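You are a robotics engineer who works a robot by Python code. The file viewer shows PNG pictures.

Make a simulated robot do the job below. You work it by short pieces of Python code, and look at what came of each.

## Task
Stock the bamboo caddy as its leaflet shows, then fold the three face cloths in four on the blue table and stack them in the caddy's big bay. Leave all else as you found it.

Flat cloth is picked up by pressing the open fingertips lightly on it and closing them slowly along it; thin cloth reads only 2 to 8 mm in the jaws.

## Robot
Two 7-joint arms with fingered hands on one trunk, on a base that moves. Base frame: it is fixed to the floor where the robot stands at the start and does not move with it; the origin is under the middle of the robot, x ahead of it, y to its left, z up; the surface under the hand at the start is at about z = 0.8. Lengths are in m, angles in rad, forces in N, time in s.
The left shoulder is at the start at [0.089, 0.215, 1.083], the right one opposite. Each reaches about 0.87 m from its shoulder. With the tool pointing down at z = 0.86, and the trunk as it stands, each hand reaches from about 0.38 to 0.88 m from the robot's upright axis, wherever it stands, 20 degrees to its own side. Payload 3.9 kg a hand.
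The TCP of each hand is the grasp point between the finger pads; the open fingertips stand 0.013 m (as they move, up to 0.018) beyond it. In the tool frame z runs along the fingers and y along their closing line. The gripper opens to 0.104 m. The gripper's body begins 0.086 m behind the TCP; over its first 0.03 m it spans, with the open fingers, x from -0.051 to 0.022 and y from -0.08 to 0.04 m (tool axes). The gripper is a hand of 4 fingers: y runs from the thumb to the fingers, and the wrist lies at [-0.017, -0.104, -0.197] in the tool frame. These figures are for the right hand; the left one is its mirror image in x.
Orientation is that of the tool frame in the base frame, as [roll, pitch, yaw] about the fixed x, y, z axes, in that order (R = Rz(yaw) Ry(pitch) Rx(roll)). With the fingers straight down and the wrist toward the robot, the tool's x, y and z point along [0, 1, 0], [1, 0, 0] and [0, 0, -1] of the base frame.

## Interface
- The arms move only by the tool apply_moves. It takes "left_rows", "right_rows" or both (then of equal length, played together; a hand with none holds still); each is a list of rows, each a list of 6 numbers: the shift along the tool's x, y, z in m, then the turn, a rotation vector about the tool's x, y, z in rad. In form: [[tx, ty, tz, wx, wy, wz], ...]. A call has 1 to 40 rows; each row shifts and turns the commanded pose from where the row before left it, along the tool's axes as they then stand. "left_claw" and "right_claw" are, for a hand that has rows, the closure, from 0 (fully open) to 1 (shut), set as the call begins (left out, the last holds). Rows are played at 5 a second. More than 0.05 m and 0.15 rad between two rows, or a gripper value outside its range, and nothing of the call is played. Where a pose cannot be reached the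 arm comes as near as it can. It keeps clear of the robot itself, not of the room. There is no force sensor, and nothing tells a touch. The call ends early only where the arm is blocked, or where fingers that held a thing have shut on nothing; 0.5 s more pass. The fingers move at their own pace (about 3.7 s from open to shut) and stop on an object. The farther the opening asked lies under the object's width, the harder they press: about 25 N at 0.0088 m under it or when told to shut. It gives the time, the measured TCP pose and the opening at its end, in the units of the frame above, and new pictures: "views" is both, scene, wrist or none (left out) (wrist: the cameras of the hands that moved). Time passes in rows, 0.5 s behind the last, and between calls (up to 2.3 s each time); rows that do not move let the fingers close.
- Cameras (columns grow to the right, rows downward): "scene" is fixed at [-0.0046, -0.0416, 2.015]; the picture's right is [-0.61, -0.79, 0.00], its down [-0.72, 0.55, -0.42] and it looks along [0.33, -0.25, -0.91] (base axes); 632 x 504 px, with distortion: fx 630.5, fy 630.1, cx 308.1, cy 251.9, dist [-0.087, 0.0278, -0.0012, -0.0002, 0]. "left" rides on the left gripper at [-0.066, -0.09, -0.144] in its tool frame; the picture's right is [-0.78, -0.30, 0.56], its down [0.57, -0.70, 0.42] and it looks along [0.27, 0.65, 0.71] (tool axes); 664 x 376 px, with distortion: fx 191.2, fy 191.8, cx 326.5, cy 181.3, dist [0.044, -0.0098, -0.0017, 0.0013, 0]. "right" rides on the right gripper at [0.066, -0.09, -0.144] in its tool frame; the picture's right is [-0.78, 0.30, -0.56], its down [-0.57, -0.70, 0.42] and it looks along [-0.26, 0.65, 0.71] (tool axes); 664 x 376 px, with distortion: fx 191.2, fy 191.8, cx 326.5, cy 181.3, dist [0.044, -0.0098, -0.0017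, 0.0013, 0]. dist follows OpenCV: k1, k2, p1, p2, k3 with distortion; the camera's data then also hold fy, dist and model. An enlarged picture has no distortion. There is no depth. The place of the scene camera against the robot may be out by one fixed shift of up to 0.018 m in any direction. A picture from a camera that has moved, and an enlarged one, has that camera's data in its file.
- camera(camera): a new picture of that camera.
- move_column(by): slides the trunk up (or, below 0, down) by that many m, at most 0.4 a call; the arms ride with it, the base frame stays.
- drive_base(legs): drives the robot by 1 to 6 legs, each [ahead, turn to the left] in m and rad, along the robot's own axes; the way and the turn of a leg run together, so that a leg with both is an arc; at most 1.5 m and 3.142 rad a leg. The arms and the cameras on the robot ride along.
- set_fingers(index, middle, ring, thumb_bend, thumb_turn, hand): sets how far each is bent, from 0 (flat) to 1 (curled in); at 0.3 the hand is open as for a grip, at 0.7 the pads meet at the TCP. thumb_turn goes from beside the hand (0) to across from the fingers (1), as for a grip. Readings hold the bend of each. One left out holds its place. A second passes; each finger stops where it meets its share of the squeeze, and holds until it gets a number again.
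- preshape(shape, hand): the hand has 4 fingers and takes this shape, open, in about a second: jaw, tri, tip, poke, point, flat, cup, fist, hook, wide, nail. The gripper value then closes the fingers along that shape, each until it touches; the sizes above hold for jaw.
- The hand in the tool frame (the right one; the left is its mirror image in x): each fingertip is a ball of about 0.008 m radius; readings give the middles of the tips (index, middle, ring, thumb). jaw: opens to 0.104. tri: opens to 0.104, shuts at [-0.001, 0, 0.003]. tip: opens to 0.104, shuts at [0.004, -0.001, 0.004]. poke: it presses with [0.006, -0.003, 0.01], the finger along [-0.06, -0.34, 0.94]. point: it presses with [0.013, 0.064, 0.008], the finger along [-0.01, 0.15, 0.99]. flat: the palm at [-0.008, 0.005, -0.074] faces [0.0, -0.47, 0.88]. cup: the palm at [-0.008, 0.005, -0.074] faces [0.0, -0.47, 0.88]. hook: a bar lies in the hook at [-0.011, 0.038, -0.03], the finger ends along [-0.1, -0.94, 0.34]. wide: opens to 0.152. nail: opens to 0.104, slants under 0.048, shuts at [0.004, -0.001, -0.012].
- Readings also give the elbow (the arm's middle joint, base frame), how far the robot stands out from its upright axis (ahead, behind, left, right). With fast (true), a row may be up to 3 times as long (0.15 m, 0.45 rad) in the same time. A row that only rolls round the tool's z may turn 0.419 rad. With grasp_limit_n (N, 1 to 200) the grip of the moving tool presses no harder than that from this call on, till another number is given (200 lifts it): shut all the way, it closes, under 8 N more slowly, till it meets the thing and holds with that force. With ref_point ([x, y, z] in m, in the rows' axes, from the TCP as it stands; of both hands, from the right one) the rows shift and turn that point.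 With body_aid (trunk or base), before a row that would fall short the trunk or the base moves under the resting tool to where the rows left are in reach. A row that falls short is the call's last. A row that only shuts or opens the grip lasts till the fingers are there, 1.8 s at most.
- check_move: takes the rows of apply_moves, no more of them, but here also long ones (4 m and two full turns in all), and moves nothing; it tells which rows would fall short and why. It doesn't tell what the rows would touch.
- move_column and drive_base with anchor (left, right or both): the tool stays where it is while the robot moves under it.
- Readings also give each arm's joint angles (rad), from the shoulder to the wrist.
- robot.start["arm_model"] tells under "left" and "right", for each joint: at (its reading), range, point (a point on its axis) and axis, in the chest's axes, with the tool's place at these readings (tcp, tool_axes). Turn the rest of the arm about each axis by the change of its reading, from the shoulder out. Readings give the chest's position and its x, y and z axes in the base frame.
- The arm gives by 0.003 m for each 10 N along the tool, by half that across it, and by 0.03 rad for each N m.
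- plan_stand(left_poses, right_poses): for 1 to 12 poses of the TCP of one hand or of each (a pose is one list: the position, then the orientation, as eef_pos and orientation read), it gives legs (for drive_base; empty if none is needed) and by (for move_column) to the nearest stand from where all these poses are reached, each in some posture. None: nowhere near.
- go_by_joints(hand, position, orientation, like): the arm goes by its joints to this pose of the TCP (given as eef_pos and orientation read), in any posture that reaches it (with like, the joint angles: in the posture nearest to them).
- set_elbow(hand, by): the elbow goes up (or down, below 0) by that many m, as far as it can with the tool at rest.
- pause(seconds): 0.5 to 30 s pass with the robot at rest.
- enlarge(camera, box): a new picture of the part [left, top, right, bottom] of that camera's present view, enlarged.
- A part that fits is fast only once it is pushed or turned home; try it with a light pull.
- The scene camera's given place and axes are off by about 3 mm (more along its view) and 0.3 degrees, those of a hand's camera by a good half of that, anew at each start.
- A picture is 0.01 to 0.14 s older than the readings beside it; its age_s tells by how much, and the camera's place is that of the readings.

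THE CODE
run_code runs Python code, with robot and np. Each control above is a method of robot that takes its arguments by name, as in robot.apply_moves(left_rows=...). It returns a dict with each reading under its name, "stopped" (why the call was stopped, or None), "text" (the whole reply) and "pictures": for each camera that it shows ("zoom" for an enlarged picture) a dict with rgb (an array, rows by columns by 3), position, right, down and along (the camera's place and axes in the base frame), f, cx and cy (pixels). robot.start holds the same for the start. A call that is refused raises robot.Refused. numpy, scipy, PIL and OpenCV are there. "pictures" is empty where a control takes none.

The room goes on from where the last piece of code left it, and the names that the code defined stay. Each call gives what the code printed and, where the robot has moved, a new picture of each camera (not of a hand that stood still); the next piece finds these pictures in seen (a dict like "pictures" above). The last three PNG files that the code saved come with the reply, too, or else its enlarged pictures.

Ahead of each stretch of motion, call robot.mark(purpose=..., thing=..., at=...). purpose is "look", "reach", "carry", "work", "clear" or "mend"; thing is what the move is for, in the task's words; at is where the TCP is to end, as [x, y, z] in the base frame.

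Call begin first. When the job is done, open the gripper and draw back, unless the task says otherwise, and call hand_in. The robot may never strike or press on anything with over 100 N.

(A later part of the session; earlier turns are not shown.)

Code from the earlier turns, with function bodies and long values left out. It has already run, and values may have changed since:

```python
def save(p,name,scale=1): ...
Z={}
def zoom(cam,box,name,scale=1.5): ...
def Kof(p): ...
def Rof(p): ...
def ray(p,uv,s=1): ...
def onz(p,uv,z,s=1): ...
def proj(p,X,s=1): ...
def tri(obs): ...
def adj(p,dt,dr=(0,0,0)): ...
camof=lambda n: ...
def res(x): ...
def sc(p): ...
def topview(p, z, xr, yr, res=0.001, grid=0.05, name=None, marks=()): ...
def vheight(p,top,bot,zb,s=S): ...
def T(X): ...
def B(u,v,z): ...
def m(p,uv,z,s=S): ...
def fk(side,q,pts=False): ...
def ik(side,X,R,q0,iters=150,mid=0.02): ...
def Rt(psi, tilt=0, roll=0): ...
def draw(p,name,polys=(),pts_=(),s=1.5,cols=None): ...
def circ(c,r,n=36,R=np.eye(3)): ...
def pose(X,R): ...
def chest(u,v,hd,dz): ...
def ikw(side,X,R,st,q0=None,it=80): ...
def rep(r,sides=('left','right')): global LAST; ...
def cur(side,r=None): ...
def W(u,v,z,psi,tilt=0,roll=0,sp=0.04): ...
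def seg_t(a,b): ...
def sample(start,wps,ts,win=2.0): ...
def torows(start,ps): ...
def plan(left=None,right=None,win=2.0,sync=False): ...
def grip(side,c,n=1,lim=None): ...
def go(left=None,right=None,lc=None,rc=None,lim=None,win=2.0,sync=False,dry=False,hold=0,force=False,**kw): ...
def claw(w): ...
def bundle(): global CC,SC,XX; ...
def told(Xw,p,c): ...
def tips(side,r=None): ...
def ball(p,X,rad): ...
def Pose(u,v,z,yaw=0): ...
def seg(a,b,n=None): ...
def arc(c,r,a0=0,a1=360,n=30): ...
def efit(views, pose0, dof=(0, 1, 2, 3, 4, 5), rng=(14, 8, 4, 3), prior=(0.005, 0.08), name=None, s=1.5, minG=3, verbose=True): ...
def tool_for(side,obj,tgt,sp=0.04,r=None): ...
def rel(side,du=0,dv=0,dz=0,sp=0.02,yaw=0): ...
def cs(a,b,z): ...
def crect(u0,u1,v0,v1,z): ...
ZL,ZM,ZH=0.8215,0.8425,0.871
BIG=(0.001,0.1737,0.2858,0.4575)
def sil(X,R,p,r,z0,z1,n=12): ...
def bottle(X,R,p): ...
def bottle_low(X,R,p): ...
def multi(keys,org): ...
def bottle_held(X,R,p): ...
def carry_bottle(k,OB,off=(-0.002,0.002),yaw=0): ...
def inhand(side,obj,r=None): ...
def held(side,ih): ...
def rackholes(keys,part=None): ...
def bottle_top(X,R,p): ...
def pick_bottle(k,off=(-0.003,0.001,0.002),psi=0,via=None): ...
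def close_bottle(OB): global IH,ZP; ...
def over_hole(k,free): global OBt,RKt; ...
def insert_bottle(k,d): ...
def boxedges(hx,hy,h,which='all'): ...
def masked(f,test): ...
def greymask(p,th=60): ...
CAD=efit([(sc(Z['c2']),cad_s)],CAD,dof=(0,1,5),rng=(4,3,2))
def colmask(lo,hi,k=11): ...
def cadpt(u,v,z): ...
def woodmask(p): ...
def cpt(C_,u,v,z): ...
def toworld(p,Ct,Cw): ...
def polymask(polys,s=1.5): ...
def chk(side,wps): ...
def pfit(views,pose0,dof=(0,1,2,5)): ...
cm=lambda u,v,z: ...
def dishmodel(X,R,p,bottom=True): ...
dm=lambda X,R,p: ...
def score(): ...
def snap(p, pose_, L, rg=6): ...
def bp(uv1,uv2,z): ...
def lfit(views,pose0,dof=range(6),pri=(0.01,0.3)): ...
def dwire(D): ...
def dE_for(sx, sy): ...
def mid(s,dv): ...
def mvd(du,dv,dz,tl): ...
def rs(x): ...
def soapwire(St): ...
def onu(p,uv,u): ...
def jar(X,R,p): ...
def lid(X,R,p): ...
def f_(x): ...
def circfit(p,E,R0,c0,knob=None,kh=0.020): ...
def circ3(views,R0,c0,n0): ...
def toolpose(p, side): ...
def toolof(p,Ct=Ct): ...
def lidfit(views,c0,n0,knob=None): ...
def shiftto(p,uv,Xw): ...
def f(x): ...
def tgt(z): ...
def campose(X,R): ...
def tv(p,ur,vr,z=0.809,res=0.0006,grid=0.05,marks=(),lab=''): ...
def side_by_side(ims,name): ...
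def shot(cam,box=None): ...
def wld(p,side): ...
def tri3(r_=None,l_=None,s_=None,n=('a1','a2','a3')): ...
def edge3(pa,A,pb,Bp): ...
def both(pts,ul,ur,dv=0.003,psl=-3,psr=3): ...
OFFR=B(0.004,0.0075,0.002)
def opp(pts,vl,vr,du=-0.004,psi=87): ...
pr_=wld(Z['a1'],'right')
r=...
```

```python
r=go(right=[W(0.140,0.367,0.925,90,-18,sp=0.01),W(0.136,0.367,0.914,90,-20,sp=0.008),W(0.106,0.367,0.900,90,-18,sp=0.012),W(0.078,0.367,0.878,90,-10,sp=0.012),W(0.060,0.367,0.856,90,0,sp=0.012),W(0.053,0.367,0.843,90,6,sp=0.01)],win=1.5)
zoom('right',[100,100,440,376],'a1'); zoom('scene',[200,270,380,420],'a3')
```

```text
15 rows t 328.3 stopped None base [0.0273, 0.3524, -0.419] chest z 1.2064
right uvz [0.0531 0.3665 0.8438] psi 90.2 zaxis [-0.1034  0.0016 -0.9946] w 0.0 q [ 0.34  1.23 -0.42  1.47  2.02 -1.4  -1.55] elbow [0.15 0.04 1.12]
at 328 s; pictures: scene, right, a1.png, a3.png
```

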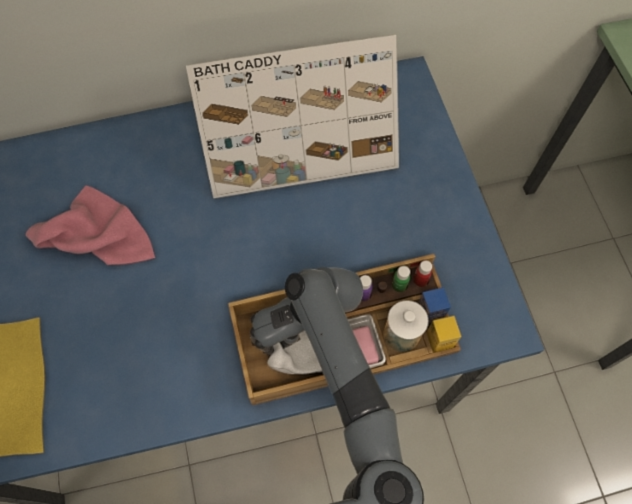

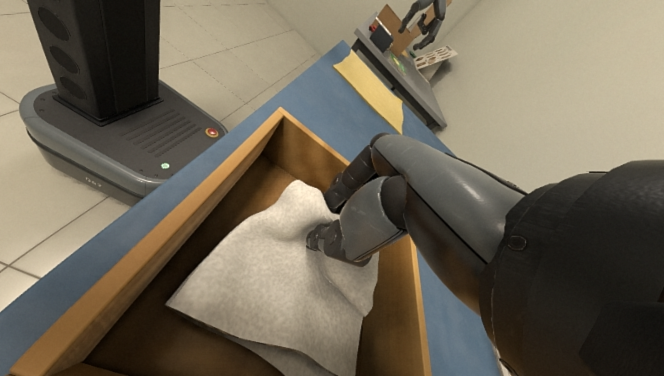

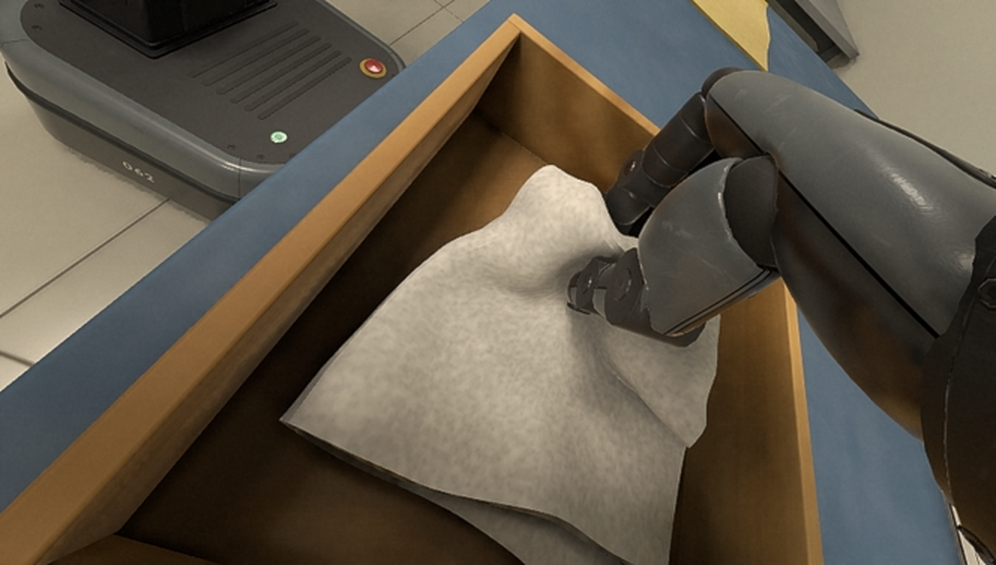

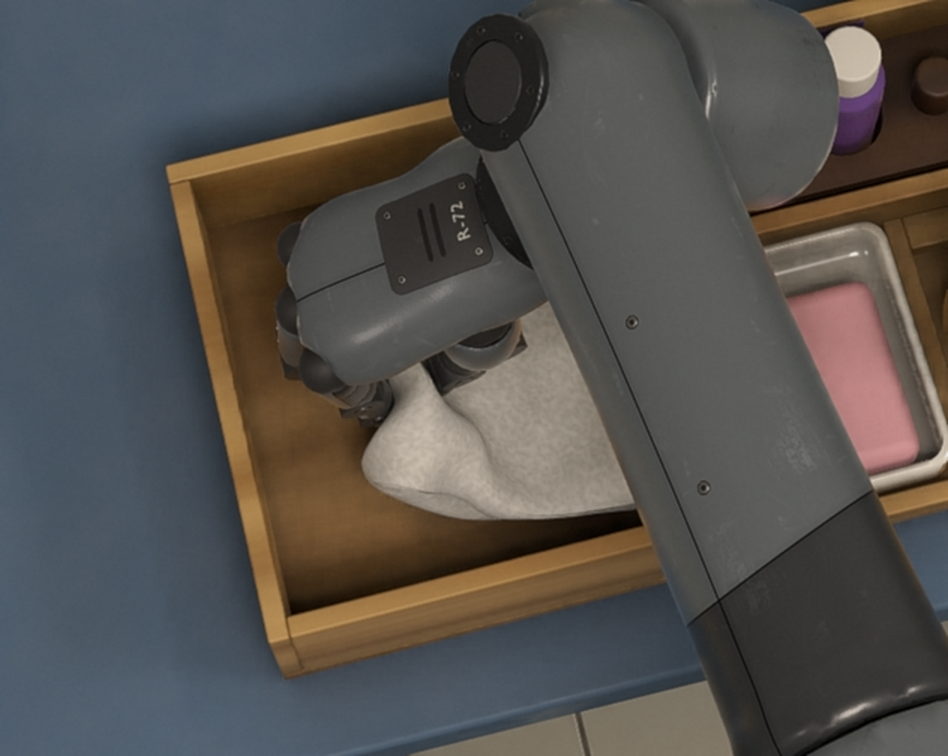

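```python
robot.mark(purpose='clear',thing='white face cloth',at=[float(a) for a in B(-0.12,0.38,0.97)])
r=go(right=[W(0.054,0.367,0.846,90,10,sp=0.001),W(0.052,0.367,0.868,90,14,sp=0.006),W(0.045,0.367,0.905,90,12,sp=0.015),W(0.0,0.37,0.96,75,5,sp=0.03),W(-0.14,0.38,0.98,45,2,sp=0.04)],rc=claw(0.045),win=1.5)
zoom('scene',[215,270,365,410],'a3')
pR=shot('right'); pL=shot('left'); pS=shot('scene',[0,280,140,480])
side_by_side([tv(p,(-0.72,-0.33),(0.23,0.60),z=0.807,res=0.0008,lab=l)[0] for p,l in((pS,'scene'),(pR,'right'),(pL,'left'))],'a.png')
```

```text
17 rows t 332.2 stopped None base [0.0273, 0.3524, -0.419] chest z 1.2073
right uvz [-0.1404  0.3808  0.9802] psi 44.9 zaxis [-0.0258  0.0188 -0.9995] w 0.046 q [ 0.45  1.47 -0.55  2.32  1.32 -0.86  0.19] elbow [0.17 0.04 1.19]
at 332 s; pictures: scene, right, a3.png, a.png
```

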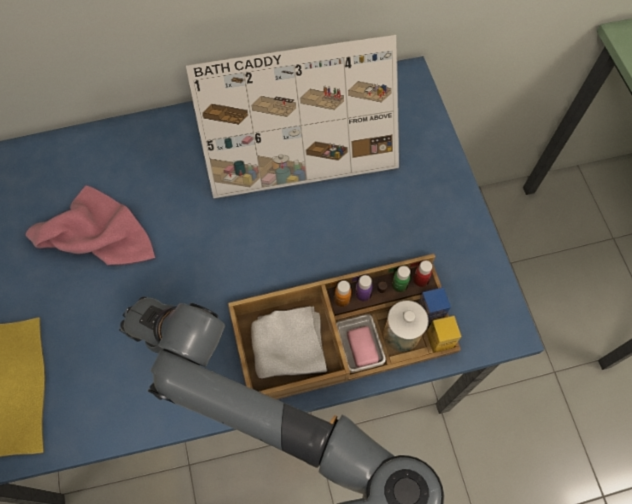

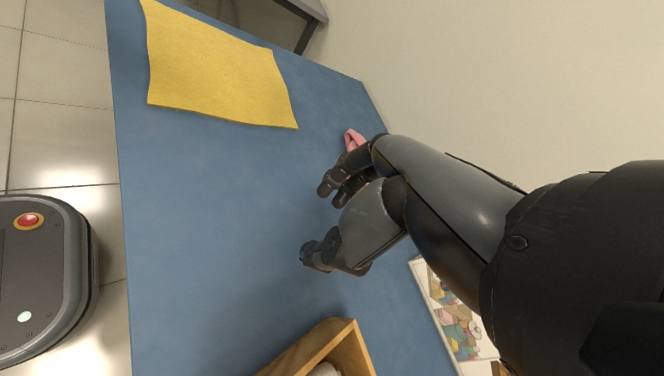

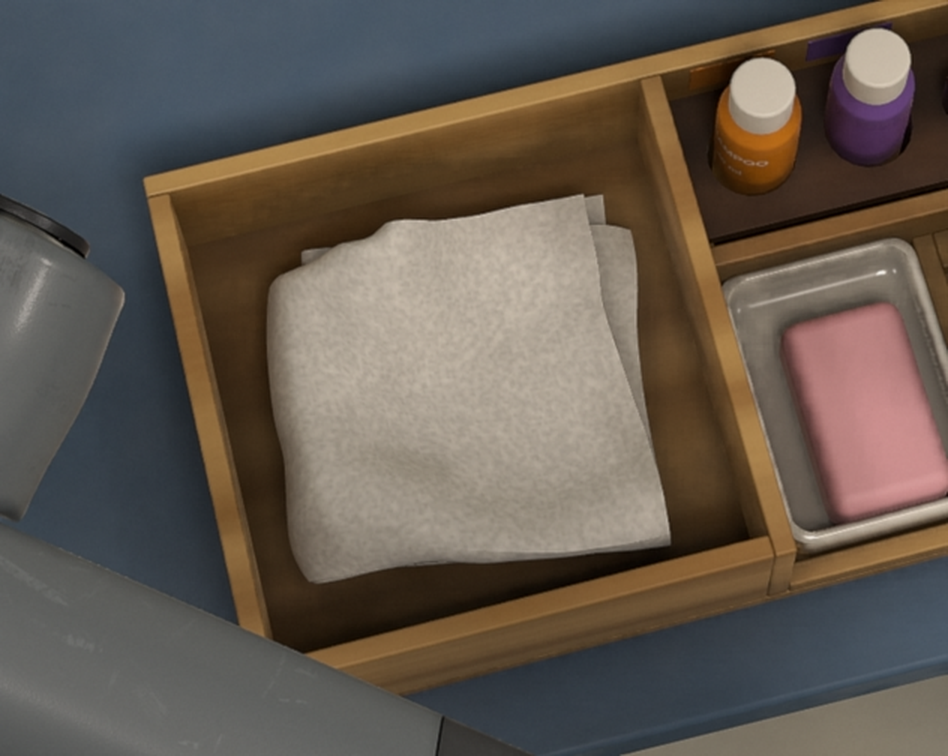

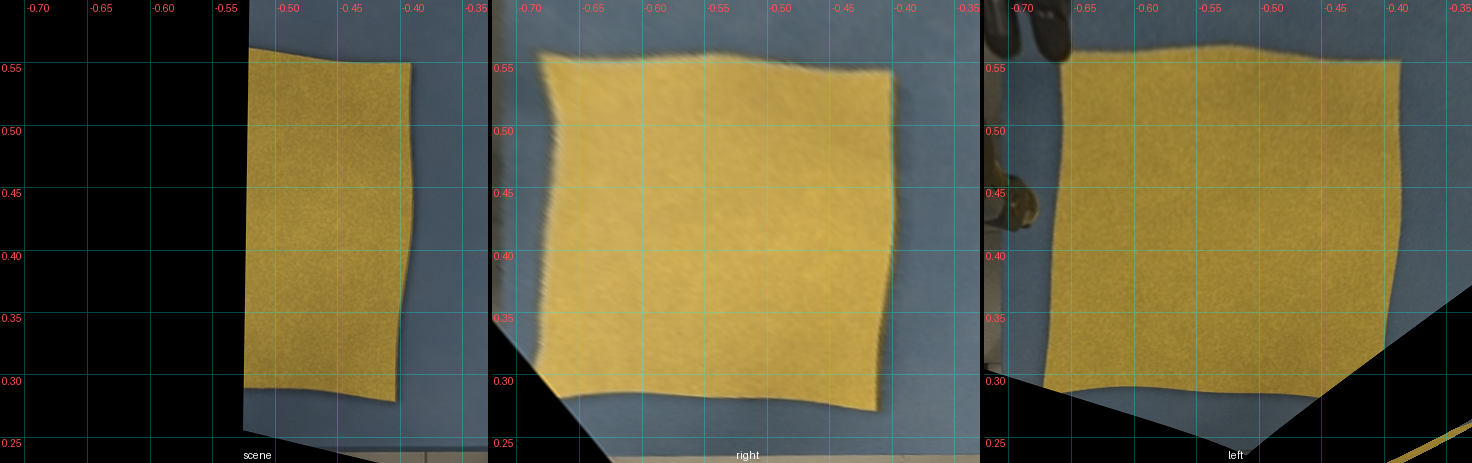

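```python
robot.mark(purpose='reach',thing='yellow face cloth',at=[float(a) for a in B(-0.423,0.4085,0.8125)])
r=go(left=[W(-0.637,0.42,0.875,-4,0.5,sp=0.03),W(-0.638,0.422,0.835,-4,0.5,sp=0.025),W(-0.638,0.422,0.8135,-4,0.5,sp=0.008)],
     right=[W(-0.40,0.405,0.885,3,0.5,sp=0.045),W(-0.423,0.4085,0.835,0,0.5,sp=0.025),W(-0.423,0.4085,0.8135,0,0.5,sp=0.008)],lc=claw(0.05),rc=claw(0.05),sync=True)
print(r['left_fingertips'],r['right_fingertips'])
zoom('right',[0,0,170,96],'a1'); zoom('left',[480,0,664,104],'a2')
pR=shot('right'); pL=shot('left')
side_by_side([tv(p,(-0.72,-0.33),(0.23,0.60),z=0.8045,res=0.0008,lab=l,marks=T(tips(l))[[0,1,3]])[0] for p,l in((pR,'right'),(pL,'left'))],'a.png')
```

```text
13 rows t 335.1 stopped None base [0.0273, 0.3524, -0.419] chest z 1.2075
left uvz [-0.6377  0.422   0.8158] psi -4.2 zaxis [ 0.0049  0.0123 -0.9999] w 0.0488 q [ 0.07  0.98 -0.48  1.96  0.49 -0.92  0.68] elbow [-0.79 -0.01  1.04]
right uvz [-0.4224  0.409   0.8153] psi 0.1 zaxis [-0.001   0.0136 -0.9999] w 0.0492 q [ 0.75  0.28 -1.25  1.6   0.13 -1.42  1.44] elbow [-0.08  0.17  1.01]
[[-0.0101, 0.0328, 0.0036], [0.0107, 0.0334, 0.0047], [0.0306, -0.0076, -0.0538], [-0.0008, -0.0338, 0.0026]] [[0.0101, 0.0325, 0.0046], [-0.0111, 0.033, 0.0043], [-0.0305, -0.0063, -0.0538], [0.0005, -0.0329, 0.0034]]
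at 335 s; pictures: scene, right, left, a1.png, a2.png, a.png
```

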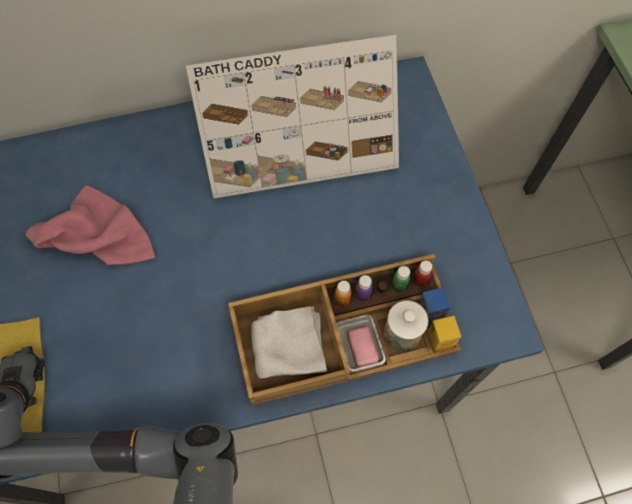

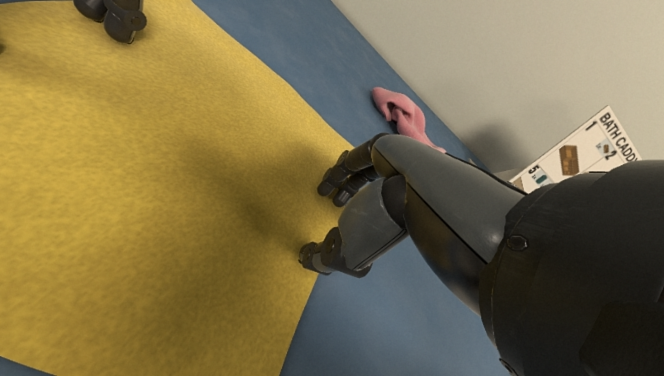

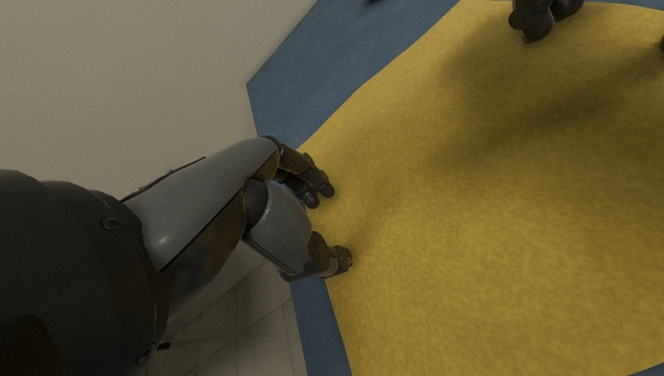

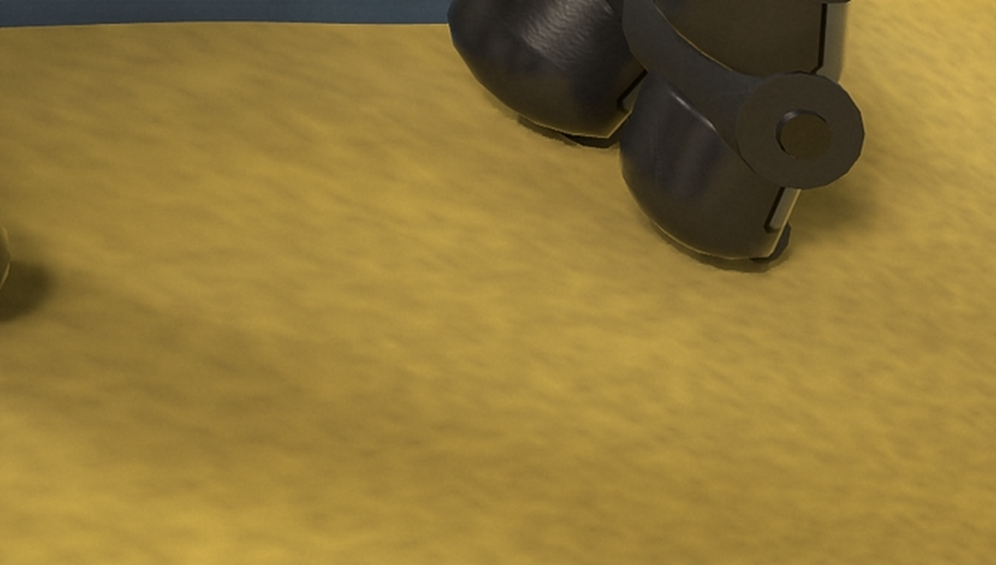

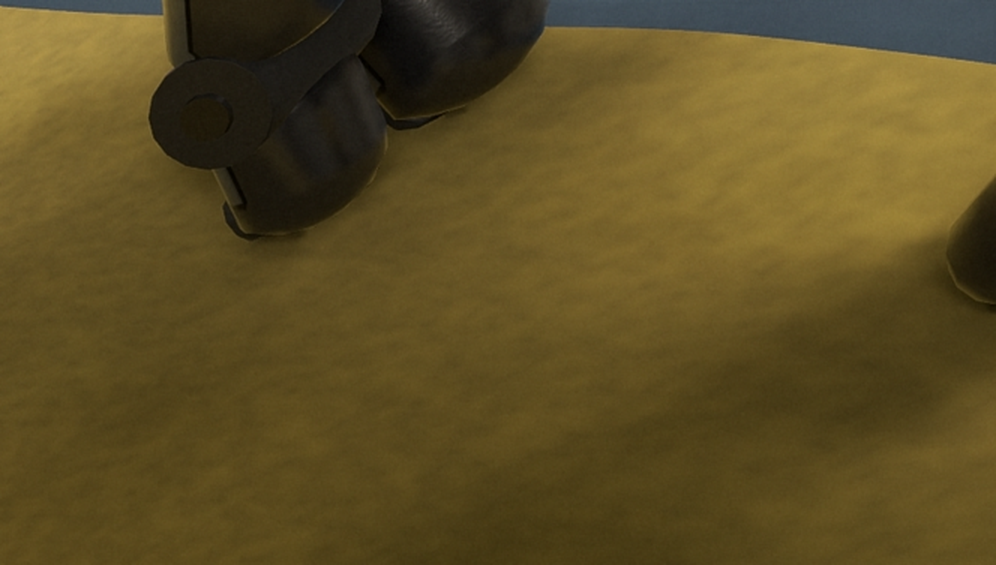

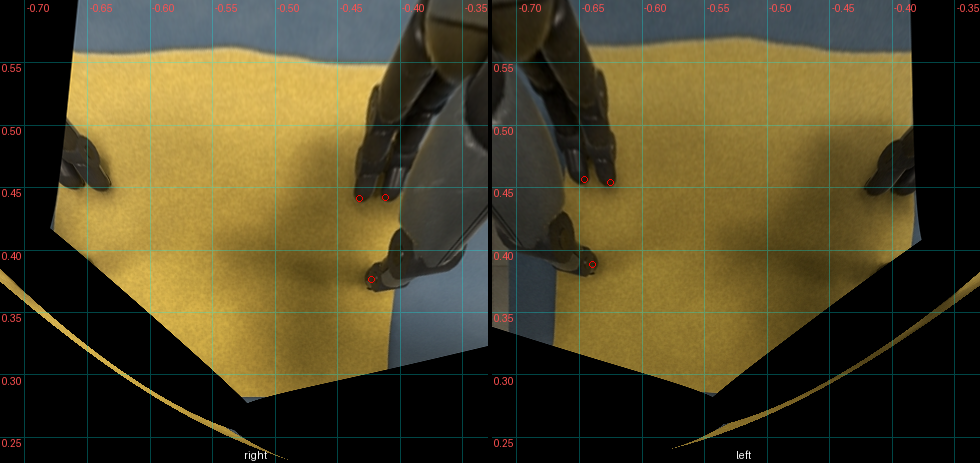

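```python
rows=[[0.]*6]*10
r=robot.apply_moves(left_rows=rows,right_rows=rows,left_claw=1.0,right_claw=1.0); rep(r)
print(r['left_fingertips'],r['right_fingertips'])
zoom('right',[0,0,380,376],'a1'); zoom('left',[290,0,664,376],'a2')
```

```text
t 339.7 stopped None base [0.0273, 0.3524, -0.419] chest z 1.2075
left uvz [-0.6367  0.4221  0.8168] psi -4.2 zaxis [ 0.006   0.0132 -0.9999] w 0.0 q [ 0.07  0.98 -0.48  1.96  0.49 -0.92  0.68] elbow [-0.79 -0.01  1.04]
right uvz [-0.4243  0.4079  0.8166] psi 0.1 zaxis [-0.007   0.0136 -0.9999] w 0.0 q [ 0.75  0.28 -1.25  1.61  0.13 -1.42  1.44] elbow [-0.08  0.17  1.01]
[[-0.0071, 0.0027, 0.0041], [0.0106, 0.0028, 0.004], [0.0308, -0.0045, -0.0639], [-0.0004, -0.0143, 0.0037]] [[0.0066, 0.0029, 0.0045], [-0.0115, 0.0022, 0.0041], [-0.0302, -0.0054, -0.0643], [-0.001, -0.015, 0.0038]]
at 340 s; pictures: scene, right, left, a1.png, a2.png
```

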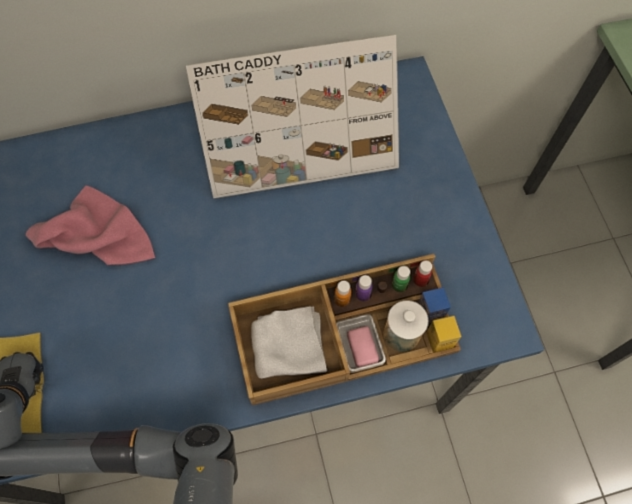

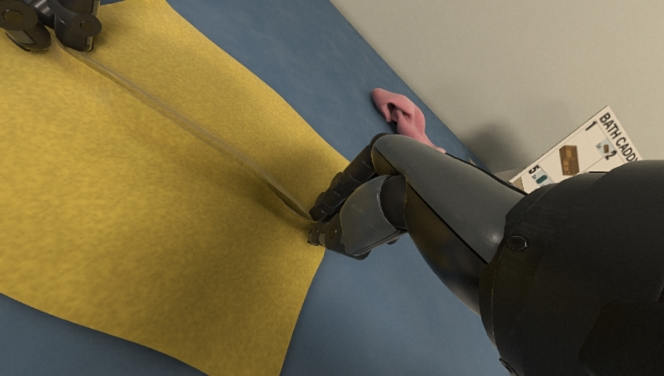

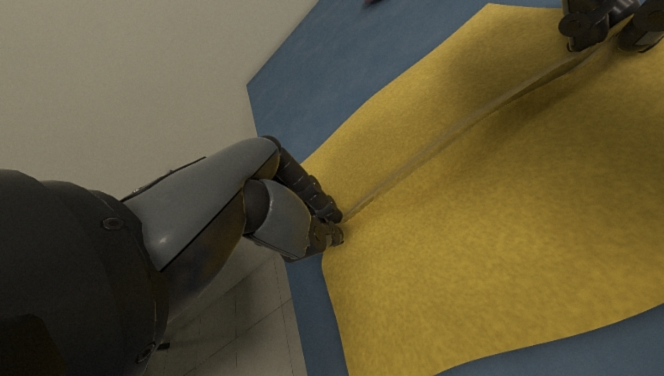

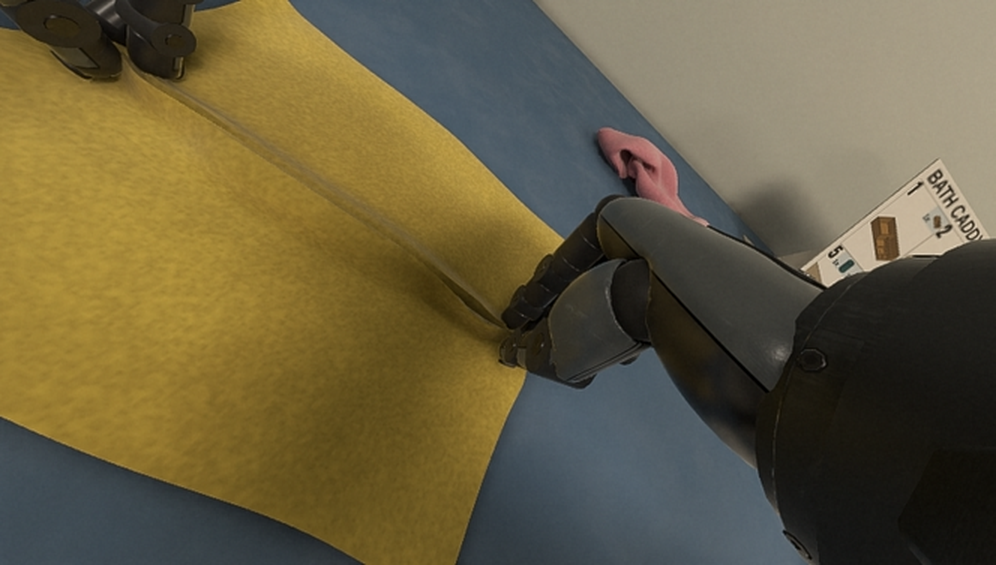

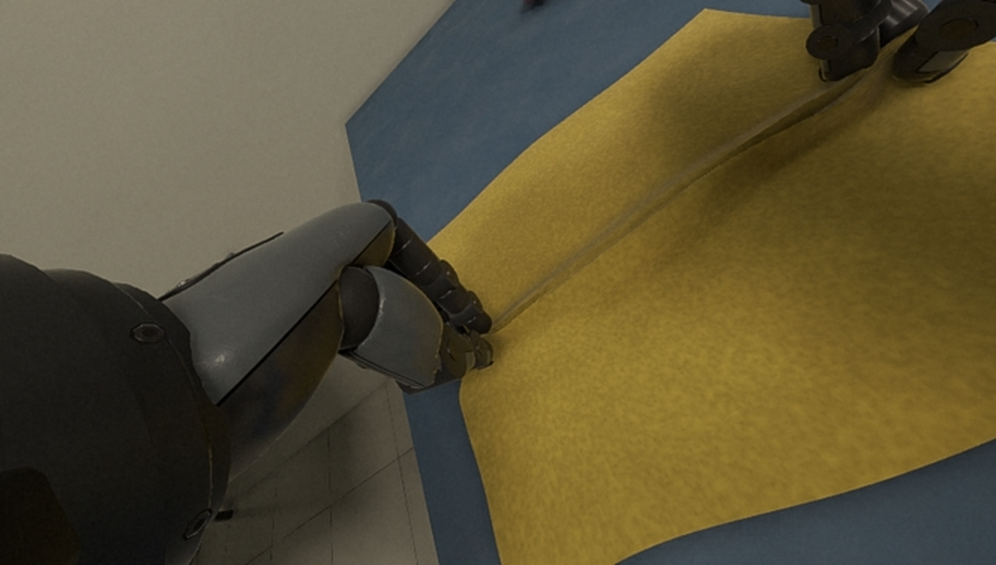

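```python
robot.mark(purpose='work',thing='yellow face cloth',at=[float(a) for a in B(-0.171,0.30,0.83)])
L_=[W(-0.637,0.424,0.86,-4,2,sp=0.018),W(-0.625,0.44,0.935,-4,10,sp=0.026),W(-0.53,0.48,0.96,-4,25,sp=0.032),W(-0.385,0.515,0.955,-3,35,sp=0.032)]
R_=[W(-0.423,0.411,0.86,0,2,sp=0.018),W(-0.4105,0.428,0.935,1,10,sp=0.026),W(-0.3155,0.47,0.96,2,25,sp=0.032),W(-0.1705,0.506,0.955,3,35,sp=0.032)]
r=go(left=L_,right=R_,sync=True,win=2.5)
print(r['left_fingertips'],r['right_fingertips'])
zoom('right',[0,0,380,376],'a1'); zoom('left',[290,0,664,376],'a2'); zoom('scene',[0,230,230,460],'a3')
```

```text
16 rows t 343.4 stopped None base [0.0273, 0.3524, -0.419] chest z 1.206
left uvz [-0.3838  0.5153  0.9514] psi -3.1 zaxis [ 0.0326  0.57   -0.821 ] w 0.0 q [ 0.38  0.42 -0.77  1.82 -0.48 -1.    1.11] elbow [-0.65  0.08  0.96]
right uvz [-0.1695  0.506   0.9533] psi 3.1 zaxis [-0.0223  0.5688 -0.8221] w 0.0 q [ 0.52  1.07 -1.    2.   -0.32 -0.91  1.59] elbow [0.12 0.09 1.09]
[[-0.0071, 0.0027, 0.0041], [0.0106, 0.0028, 0.004], [0.0308, -0.0045, -0.0639], [0.001, -0.0114, 0.0025]] [[0.0065, 0.005, 0.0053], [-0.011, 0.0041, 0.004], [-0.0302, -0.0054, -0.0643], [-0.0014, -0.0129, 0.0046]]
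at 344 s; pictures: scene, right, left, a1.png, a2.png, a3.png
```

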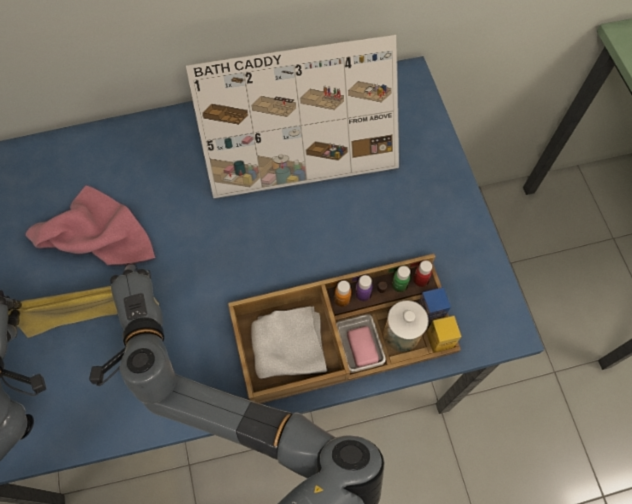

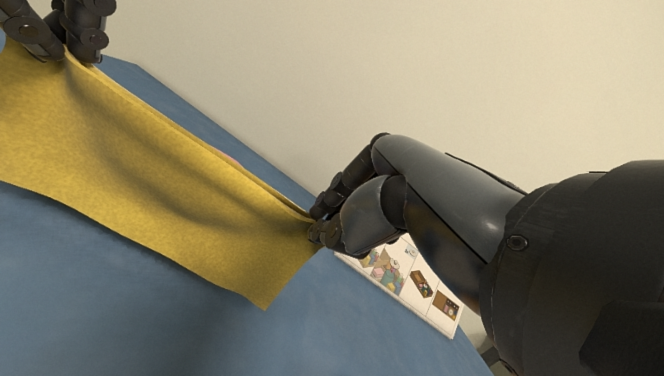

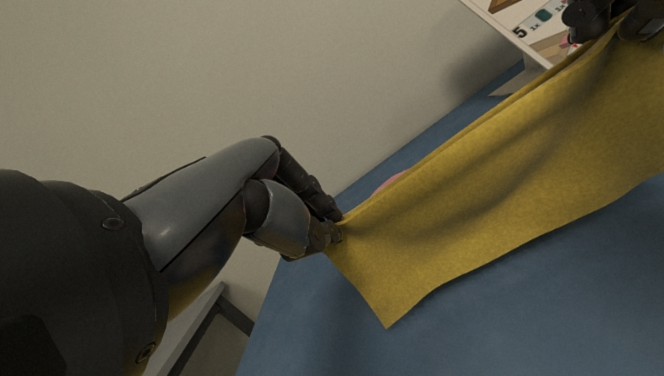

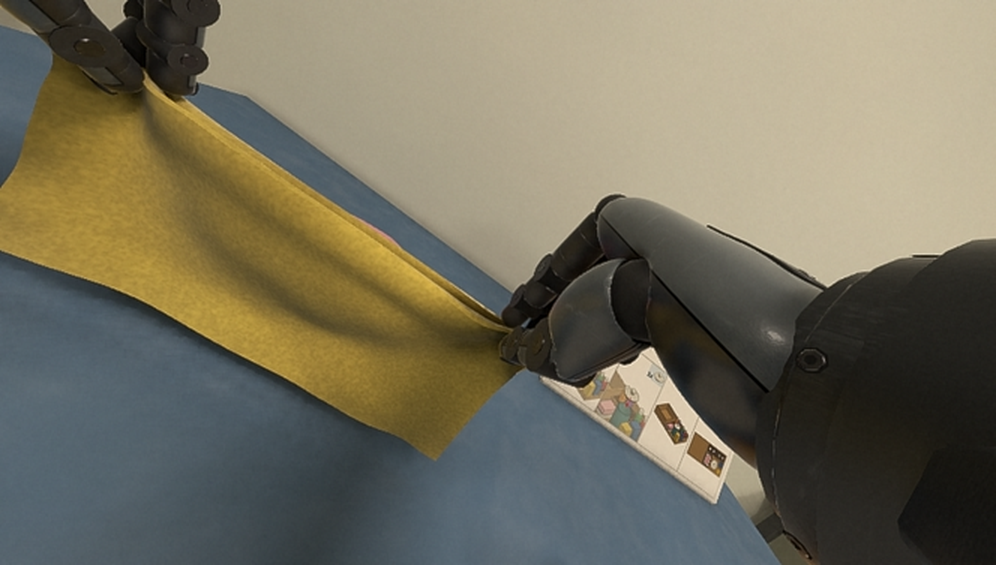

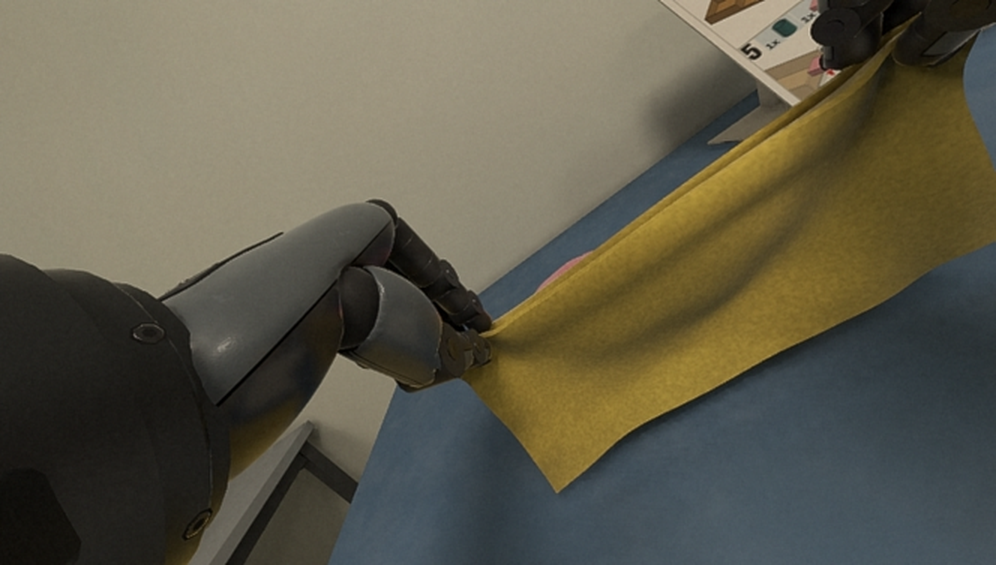

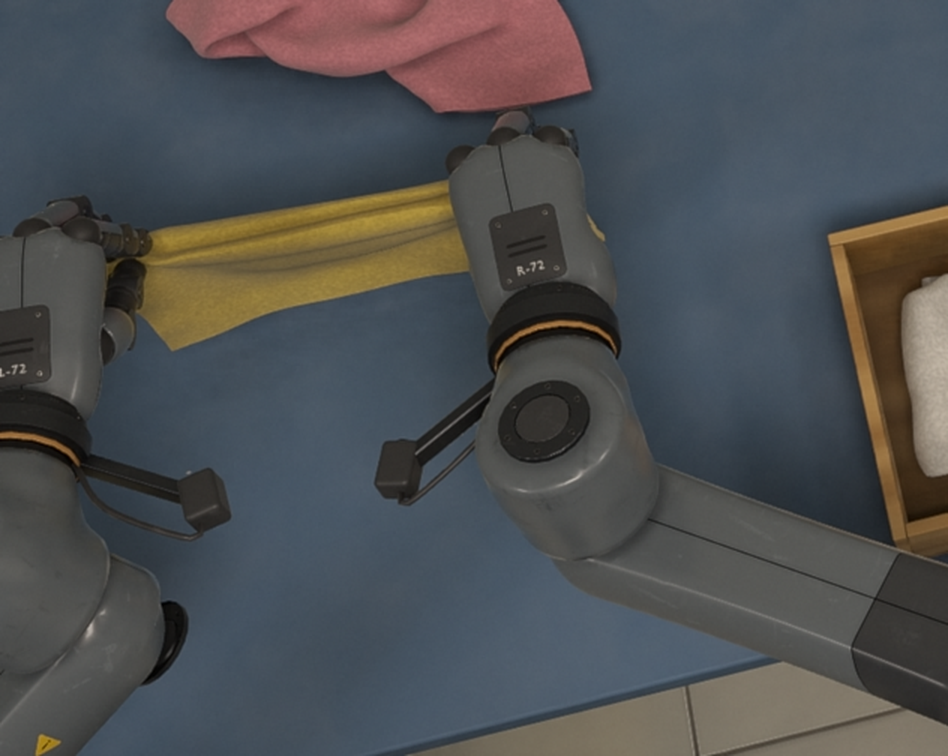

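```python
OFFL=B(-0.002,-0.001,0.002); OFFR=B(0.005,0.006,0.002)
tri3(None,(558,492),(173,350)); tri3((117,291),(621,437),(235,325))
for z in(0.815,0.825,0.835): print(z,m(wld(Z['a1'],'right'),(435,460),z),m(wld(Z['a1'],'right'),(270,375),z))
```

```text
[-0.4137  0.5071  0.8181] [0.0005, 0.0005]
[-0.3584  0.507   0.838 ] [0.0059, 0.0042, 0.0094]
0.815 [-0.1392  0.5292  0.815 ] [-0.2712  0.5272  0.815 ]
0.825 [-0.1432  0.5207  0.825 ] [-0.2689  0.5188  0.825 ]
0.835 [-0.1472  0.5122  0.835 ] [-0.2665  0.5104  0.835 ]
at 344 s; pictures: none, as the robot has not moved
```

```python
r=go(**both([(0.49,0.934,35,0.02),(0.455,0.916,35,0.022),(0.398,0.875,32,0.022),(0.35,0.831,22,0.016)],-0.385,-0.1705,dv=-0.009))
zoom('right',[0,0,380,376],'a1'); zoom('left',[290,0,664,376],'a2'); pS=shot('scene',[0,260,220,470])
side_by_side([tv(pS,(-0.48,-0.08),(0.22,0.58),z=0.812,res=0.0005)[0]],'a3.png')
```

```text
13 rows t 347.5 stopped None base [0.0273, 0.3524, -0.419] chest z 1.2069
left uvz [-0.3862  0.3503  0.8304] psi -3.0 zaxis [ 0.0176  0.3757 -0.9266] w 0.0 q [-0.02  0.5  -0.94  2.03 -0.65 -1.07  1.19] elbow [-0.67 -0.04  0.94]
right uvz [-0.1704  0.3411  0.8306] psi 2.8 zaxis [-0.024   0.3772 -0.9258] w 0.0 q [ 0.18  1.15 -1.13  2.2  -0.55 -1.    1.7 ] elbow [0.14 0.   1.07]
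at 348 s; pictures: scene, right, left, a1.png, a2.png, a3.png
```

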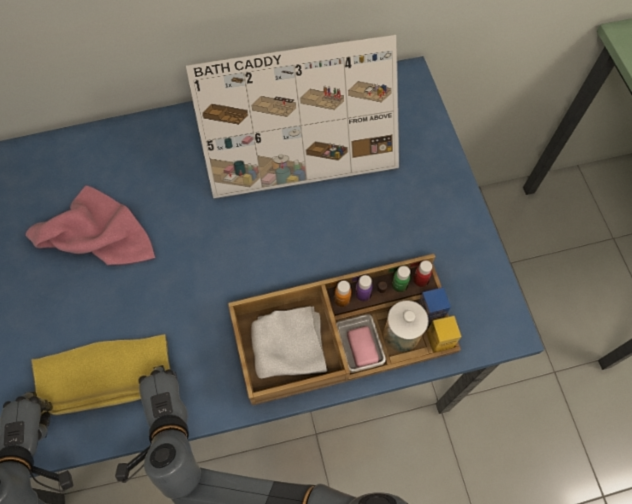

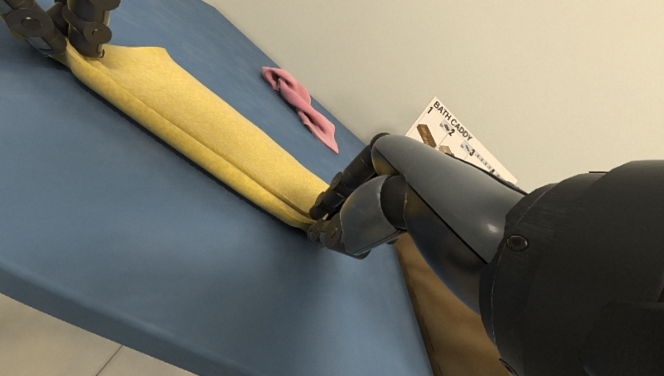

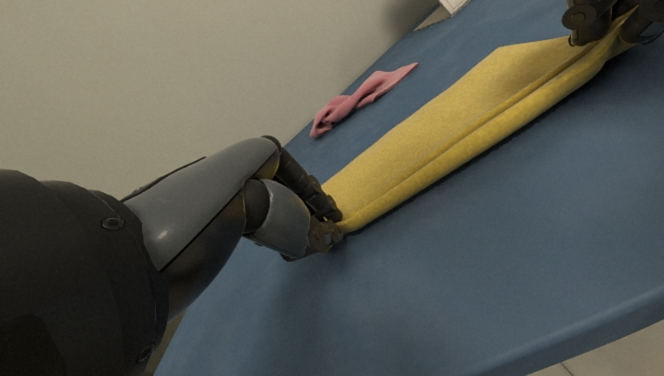

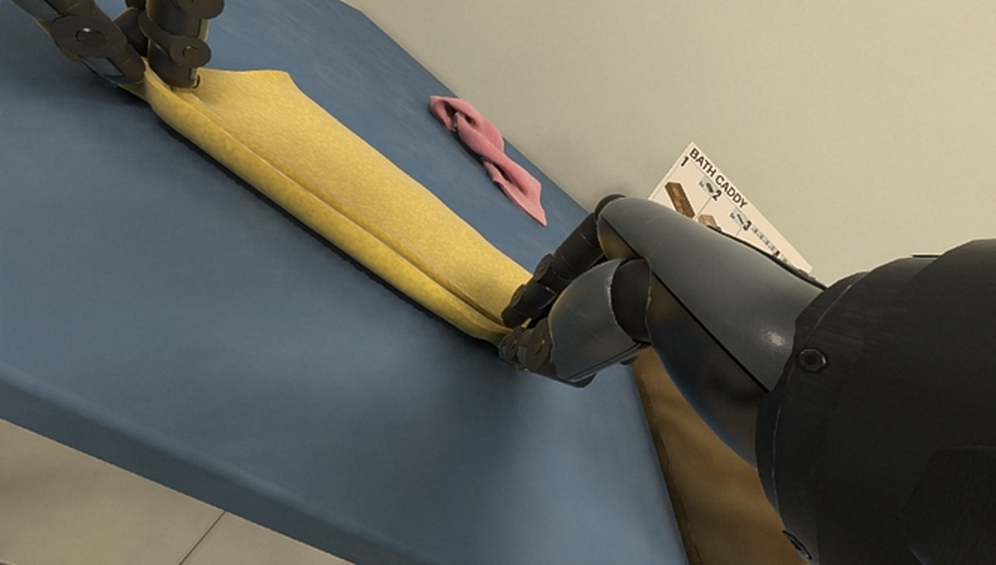

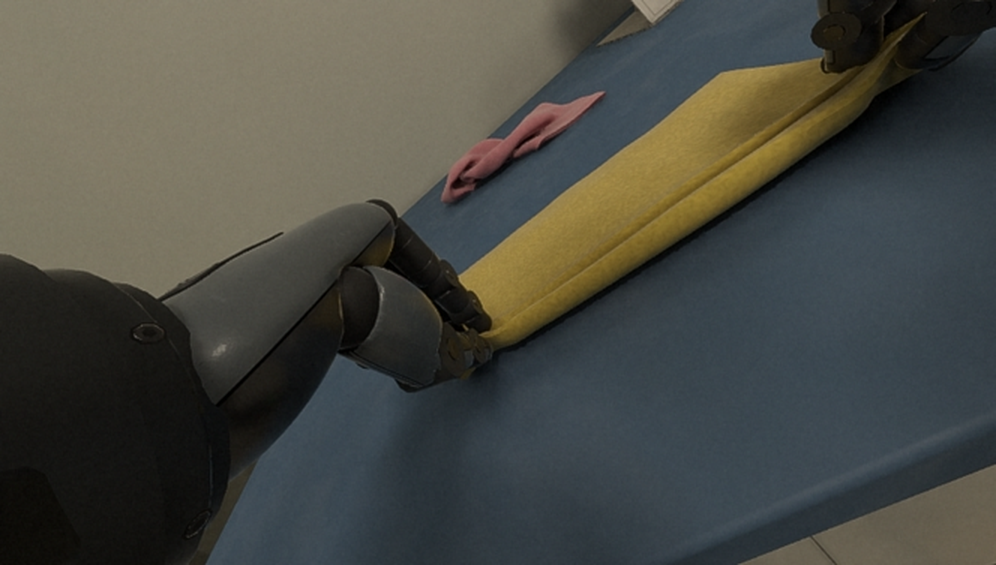

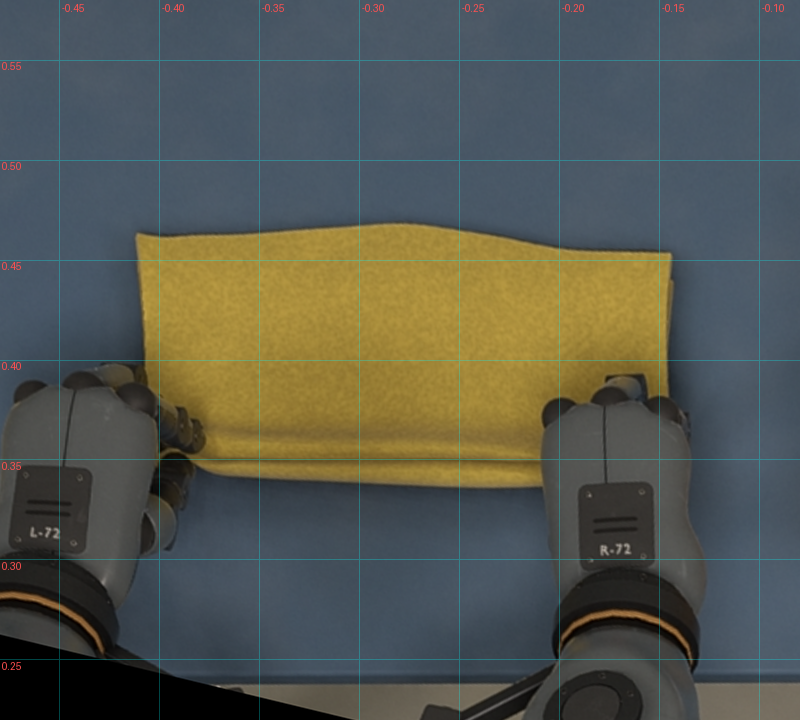

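```python
robot.mark(purpose='clear',thing='yellow face cloth',at=[float(a) for a in B(-0.19,0.345,0.92)])
r=robot.apply_moves(left_rows=[[0.]*6],right_rows=[[0.]*6],left_claw=claw(0.035),right_claw=claw(0.035)); rep(r)
r=go(left=[W(-0.386,0.342,0.865,-8,18,sp=0.02),W(-0.37,0.43,0.92,-65,1,-2,sp=0.03)],right=[W(-0.17,0.333,0.865,8,18,sp=0.02),W(-0.185,0.345,0.92,62,1,-2,sp=0.03)],sync=True,lc=claw(0.05),rc=claw(0.05))
pR=shot('right',[150,40,400,330]); pL=shot('left',[290,40,540,330]); pS=shot('scene',[0,260,220,470])
side_by_side([tv(p,(-0.45,-0.11),(0.29,0.51),z=0.810,res=0.0007,lab=l)[0] for p,l in((pS,'scene'),(pR,'right told'),(pL,'left told'))],'a3.png')
save(pR,'a1.png',1.5); save(pL,'a2.png',1.5)
```

```text
t 348.8 stopped None base [0.0273, 0.3524, -0.419] chest z 1.2069
left uvz [-0.3868  0.3503  0.8302] psi -3.0 zaxis [ 0.0166  0.3758 -0.9266] w 0.037 q [-0.02  0.5  -0.94  2.03 -0.65 -1.07  1.19] elbow [-0.67 -0.04  0.94]
right uvz [-0.17    0.3413  0.8308] psi 2.9 zaxis [-0.0222  0.3773 -0.9258] w 0.0358 q [ 0.18  1.15 -1.13  2.2  -0.55 -1.    1.7 ] elbow [0.14 0.   1.07]
12 rows t 351.7 stopped None base [0.0273, 0.3524, -0.419] chest z 1.2073
left uvz [-0.3698  0.43    0.9198] psi -64.9 zaxis [ 0.0281 -0.0255 -0.9993] w 0.0484 q [ 0.74  0.8  -0.81  1.91  1.2  -1.09 -0.11] elbow [-0.72  0.16  1.08]
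right uvz [-0.1858  0.3455  0.9202] psi 62.3 zaxis [-0.0002  0.0374 -0.9993] w 0.0496 q [ 1.14  1.54 -1.49  2.35  1.31 -0.51  0.05] elbow [0.15 0.08 1.25]
at 352 s; pictures: scene, right, left, a3.png, a1.png, a2.png
```

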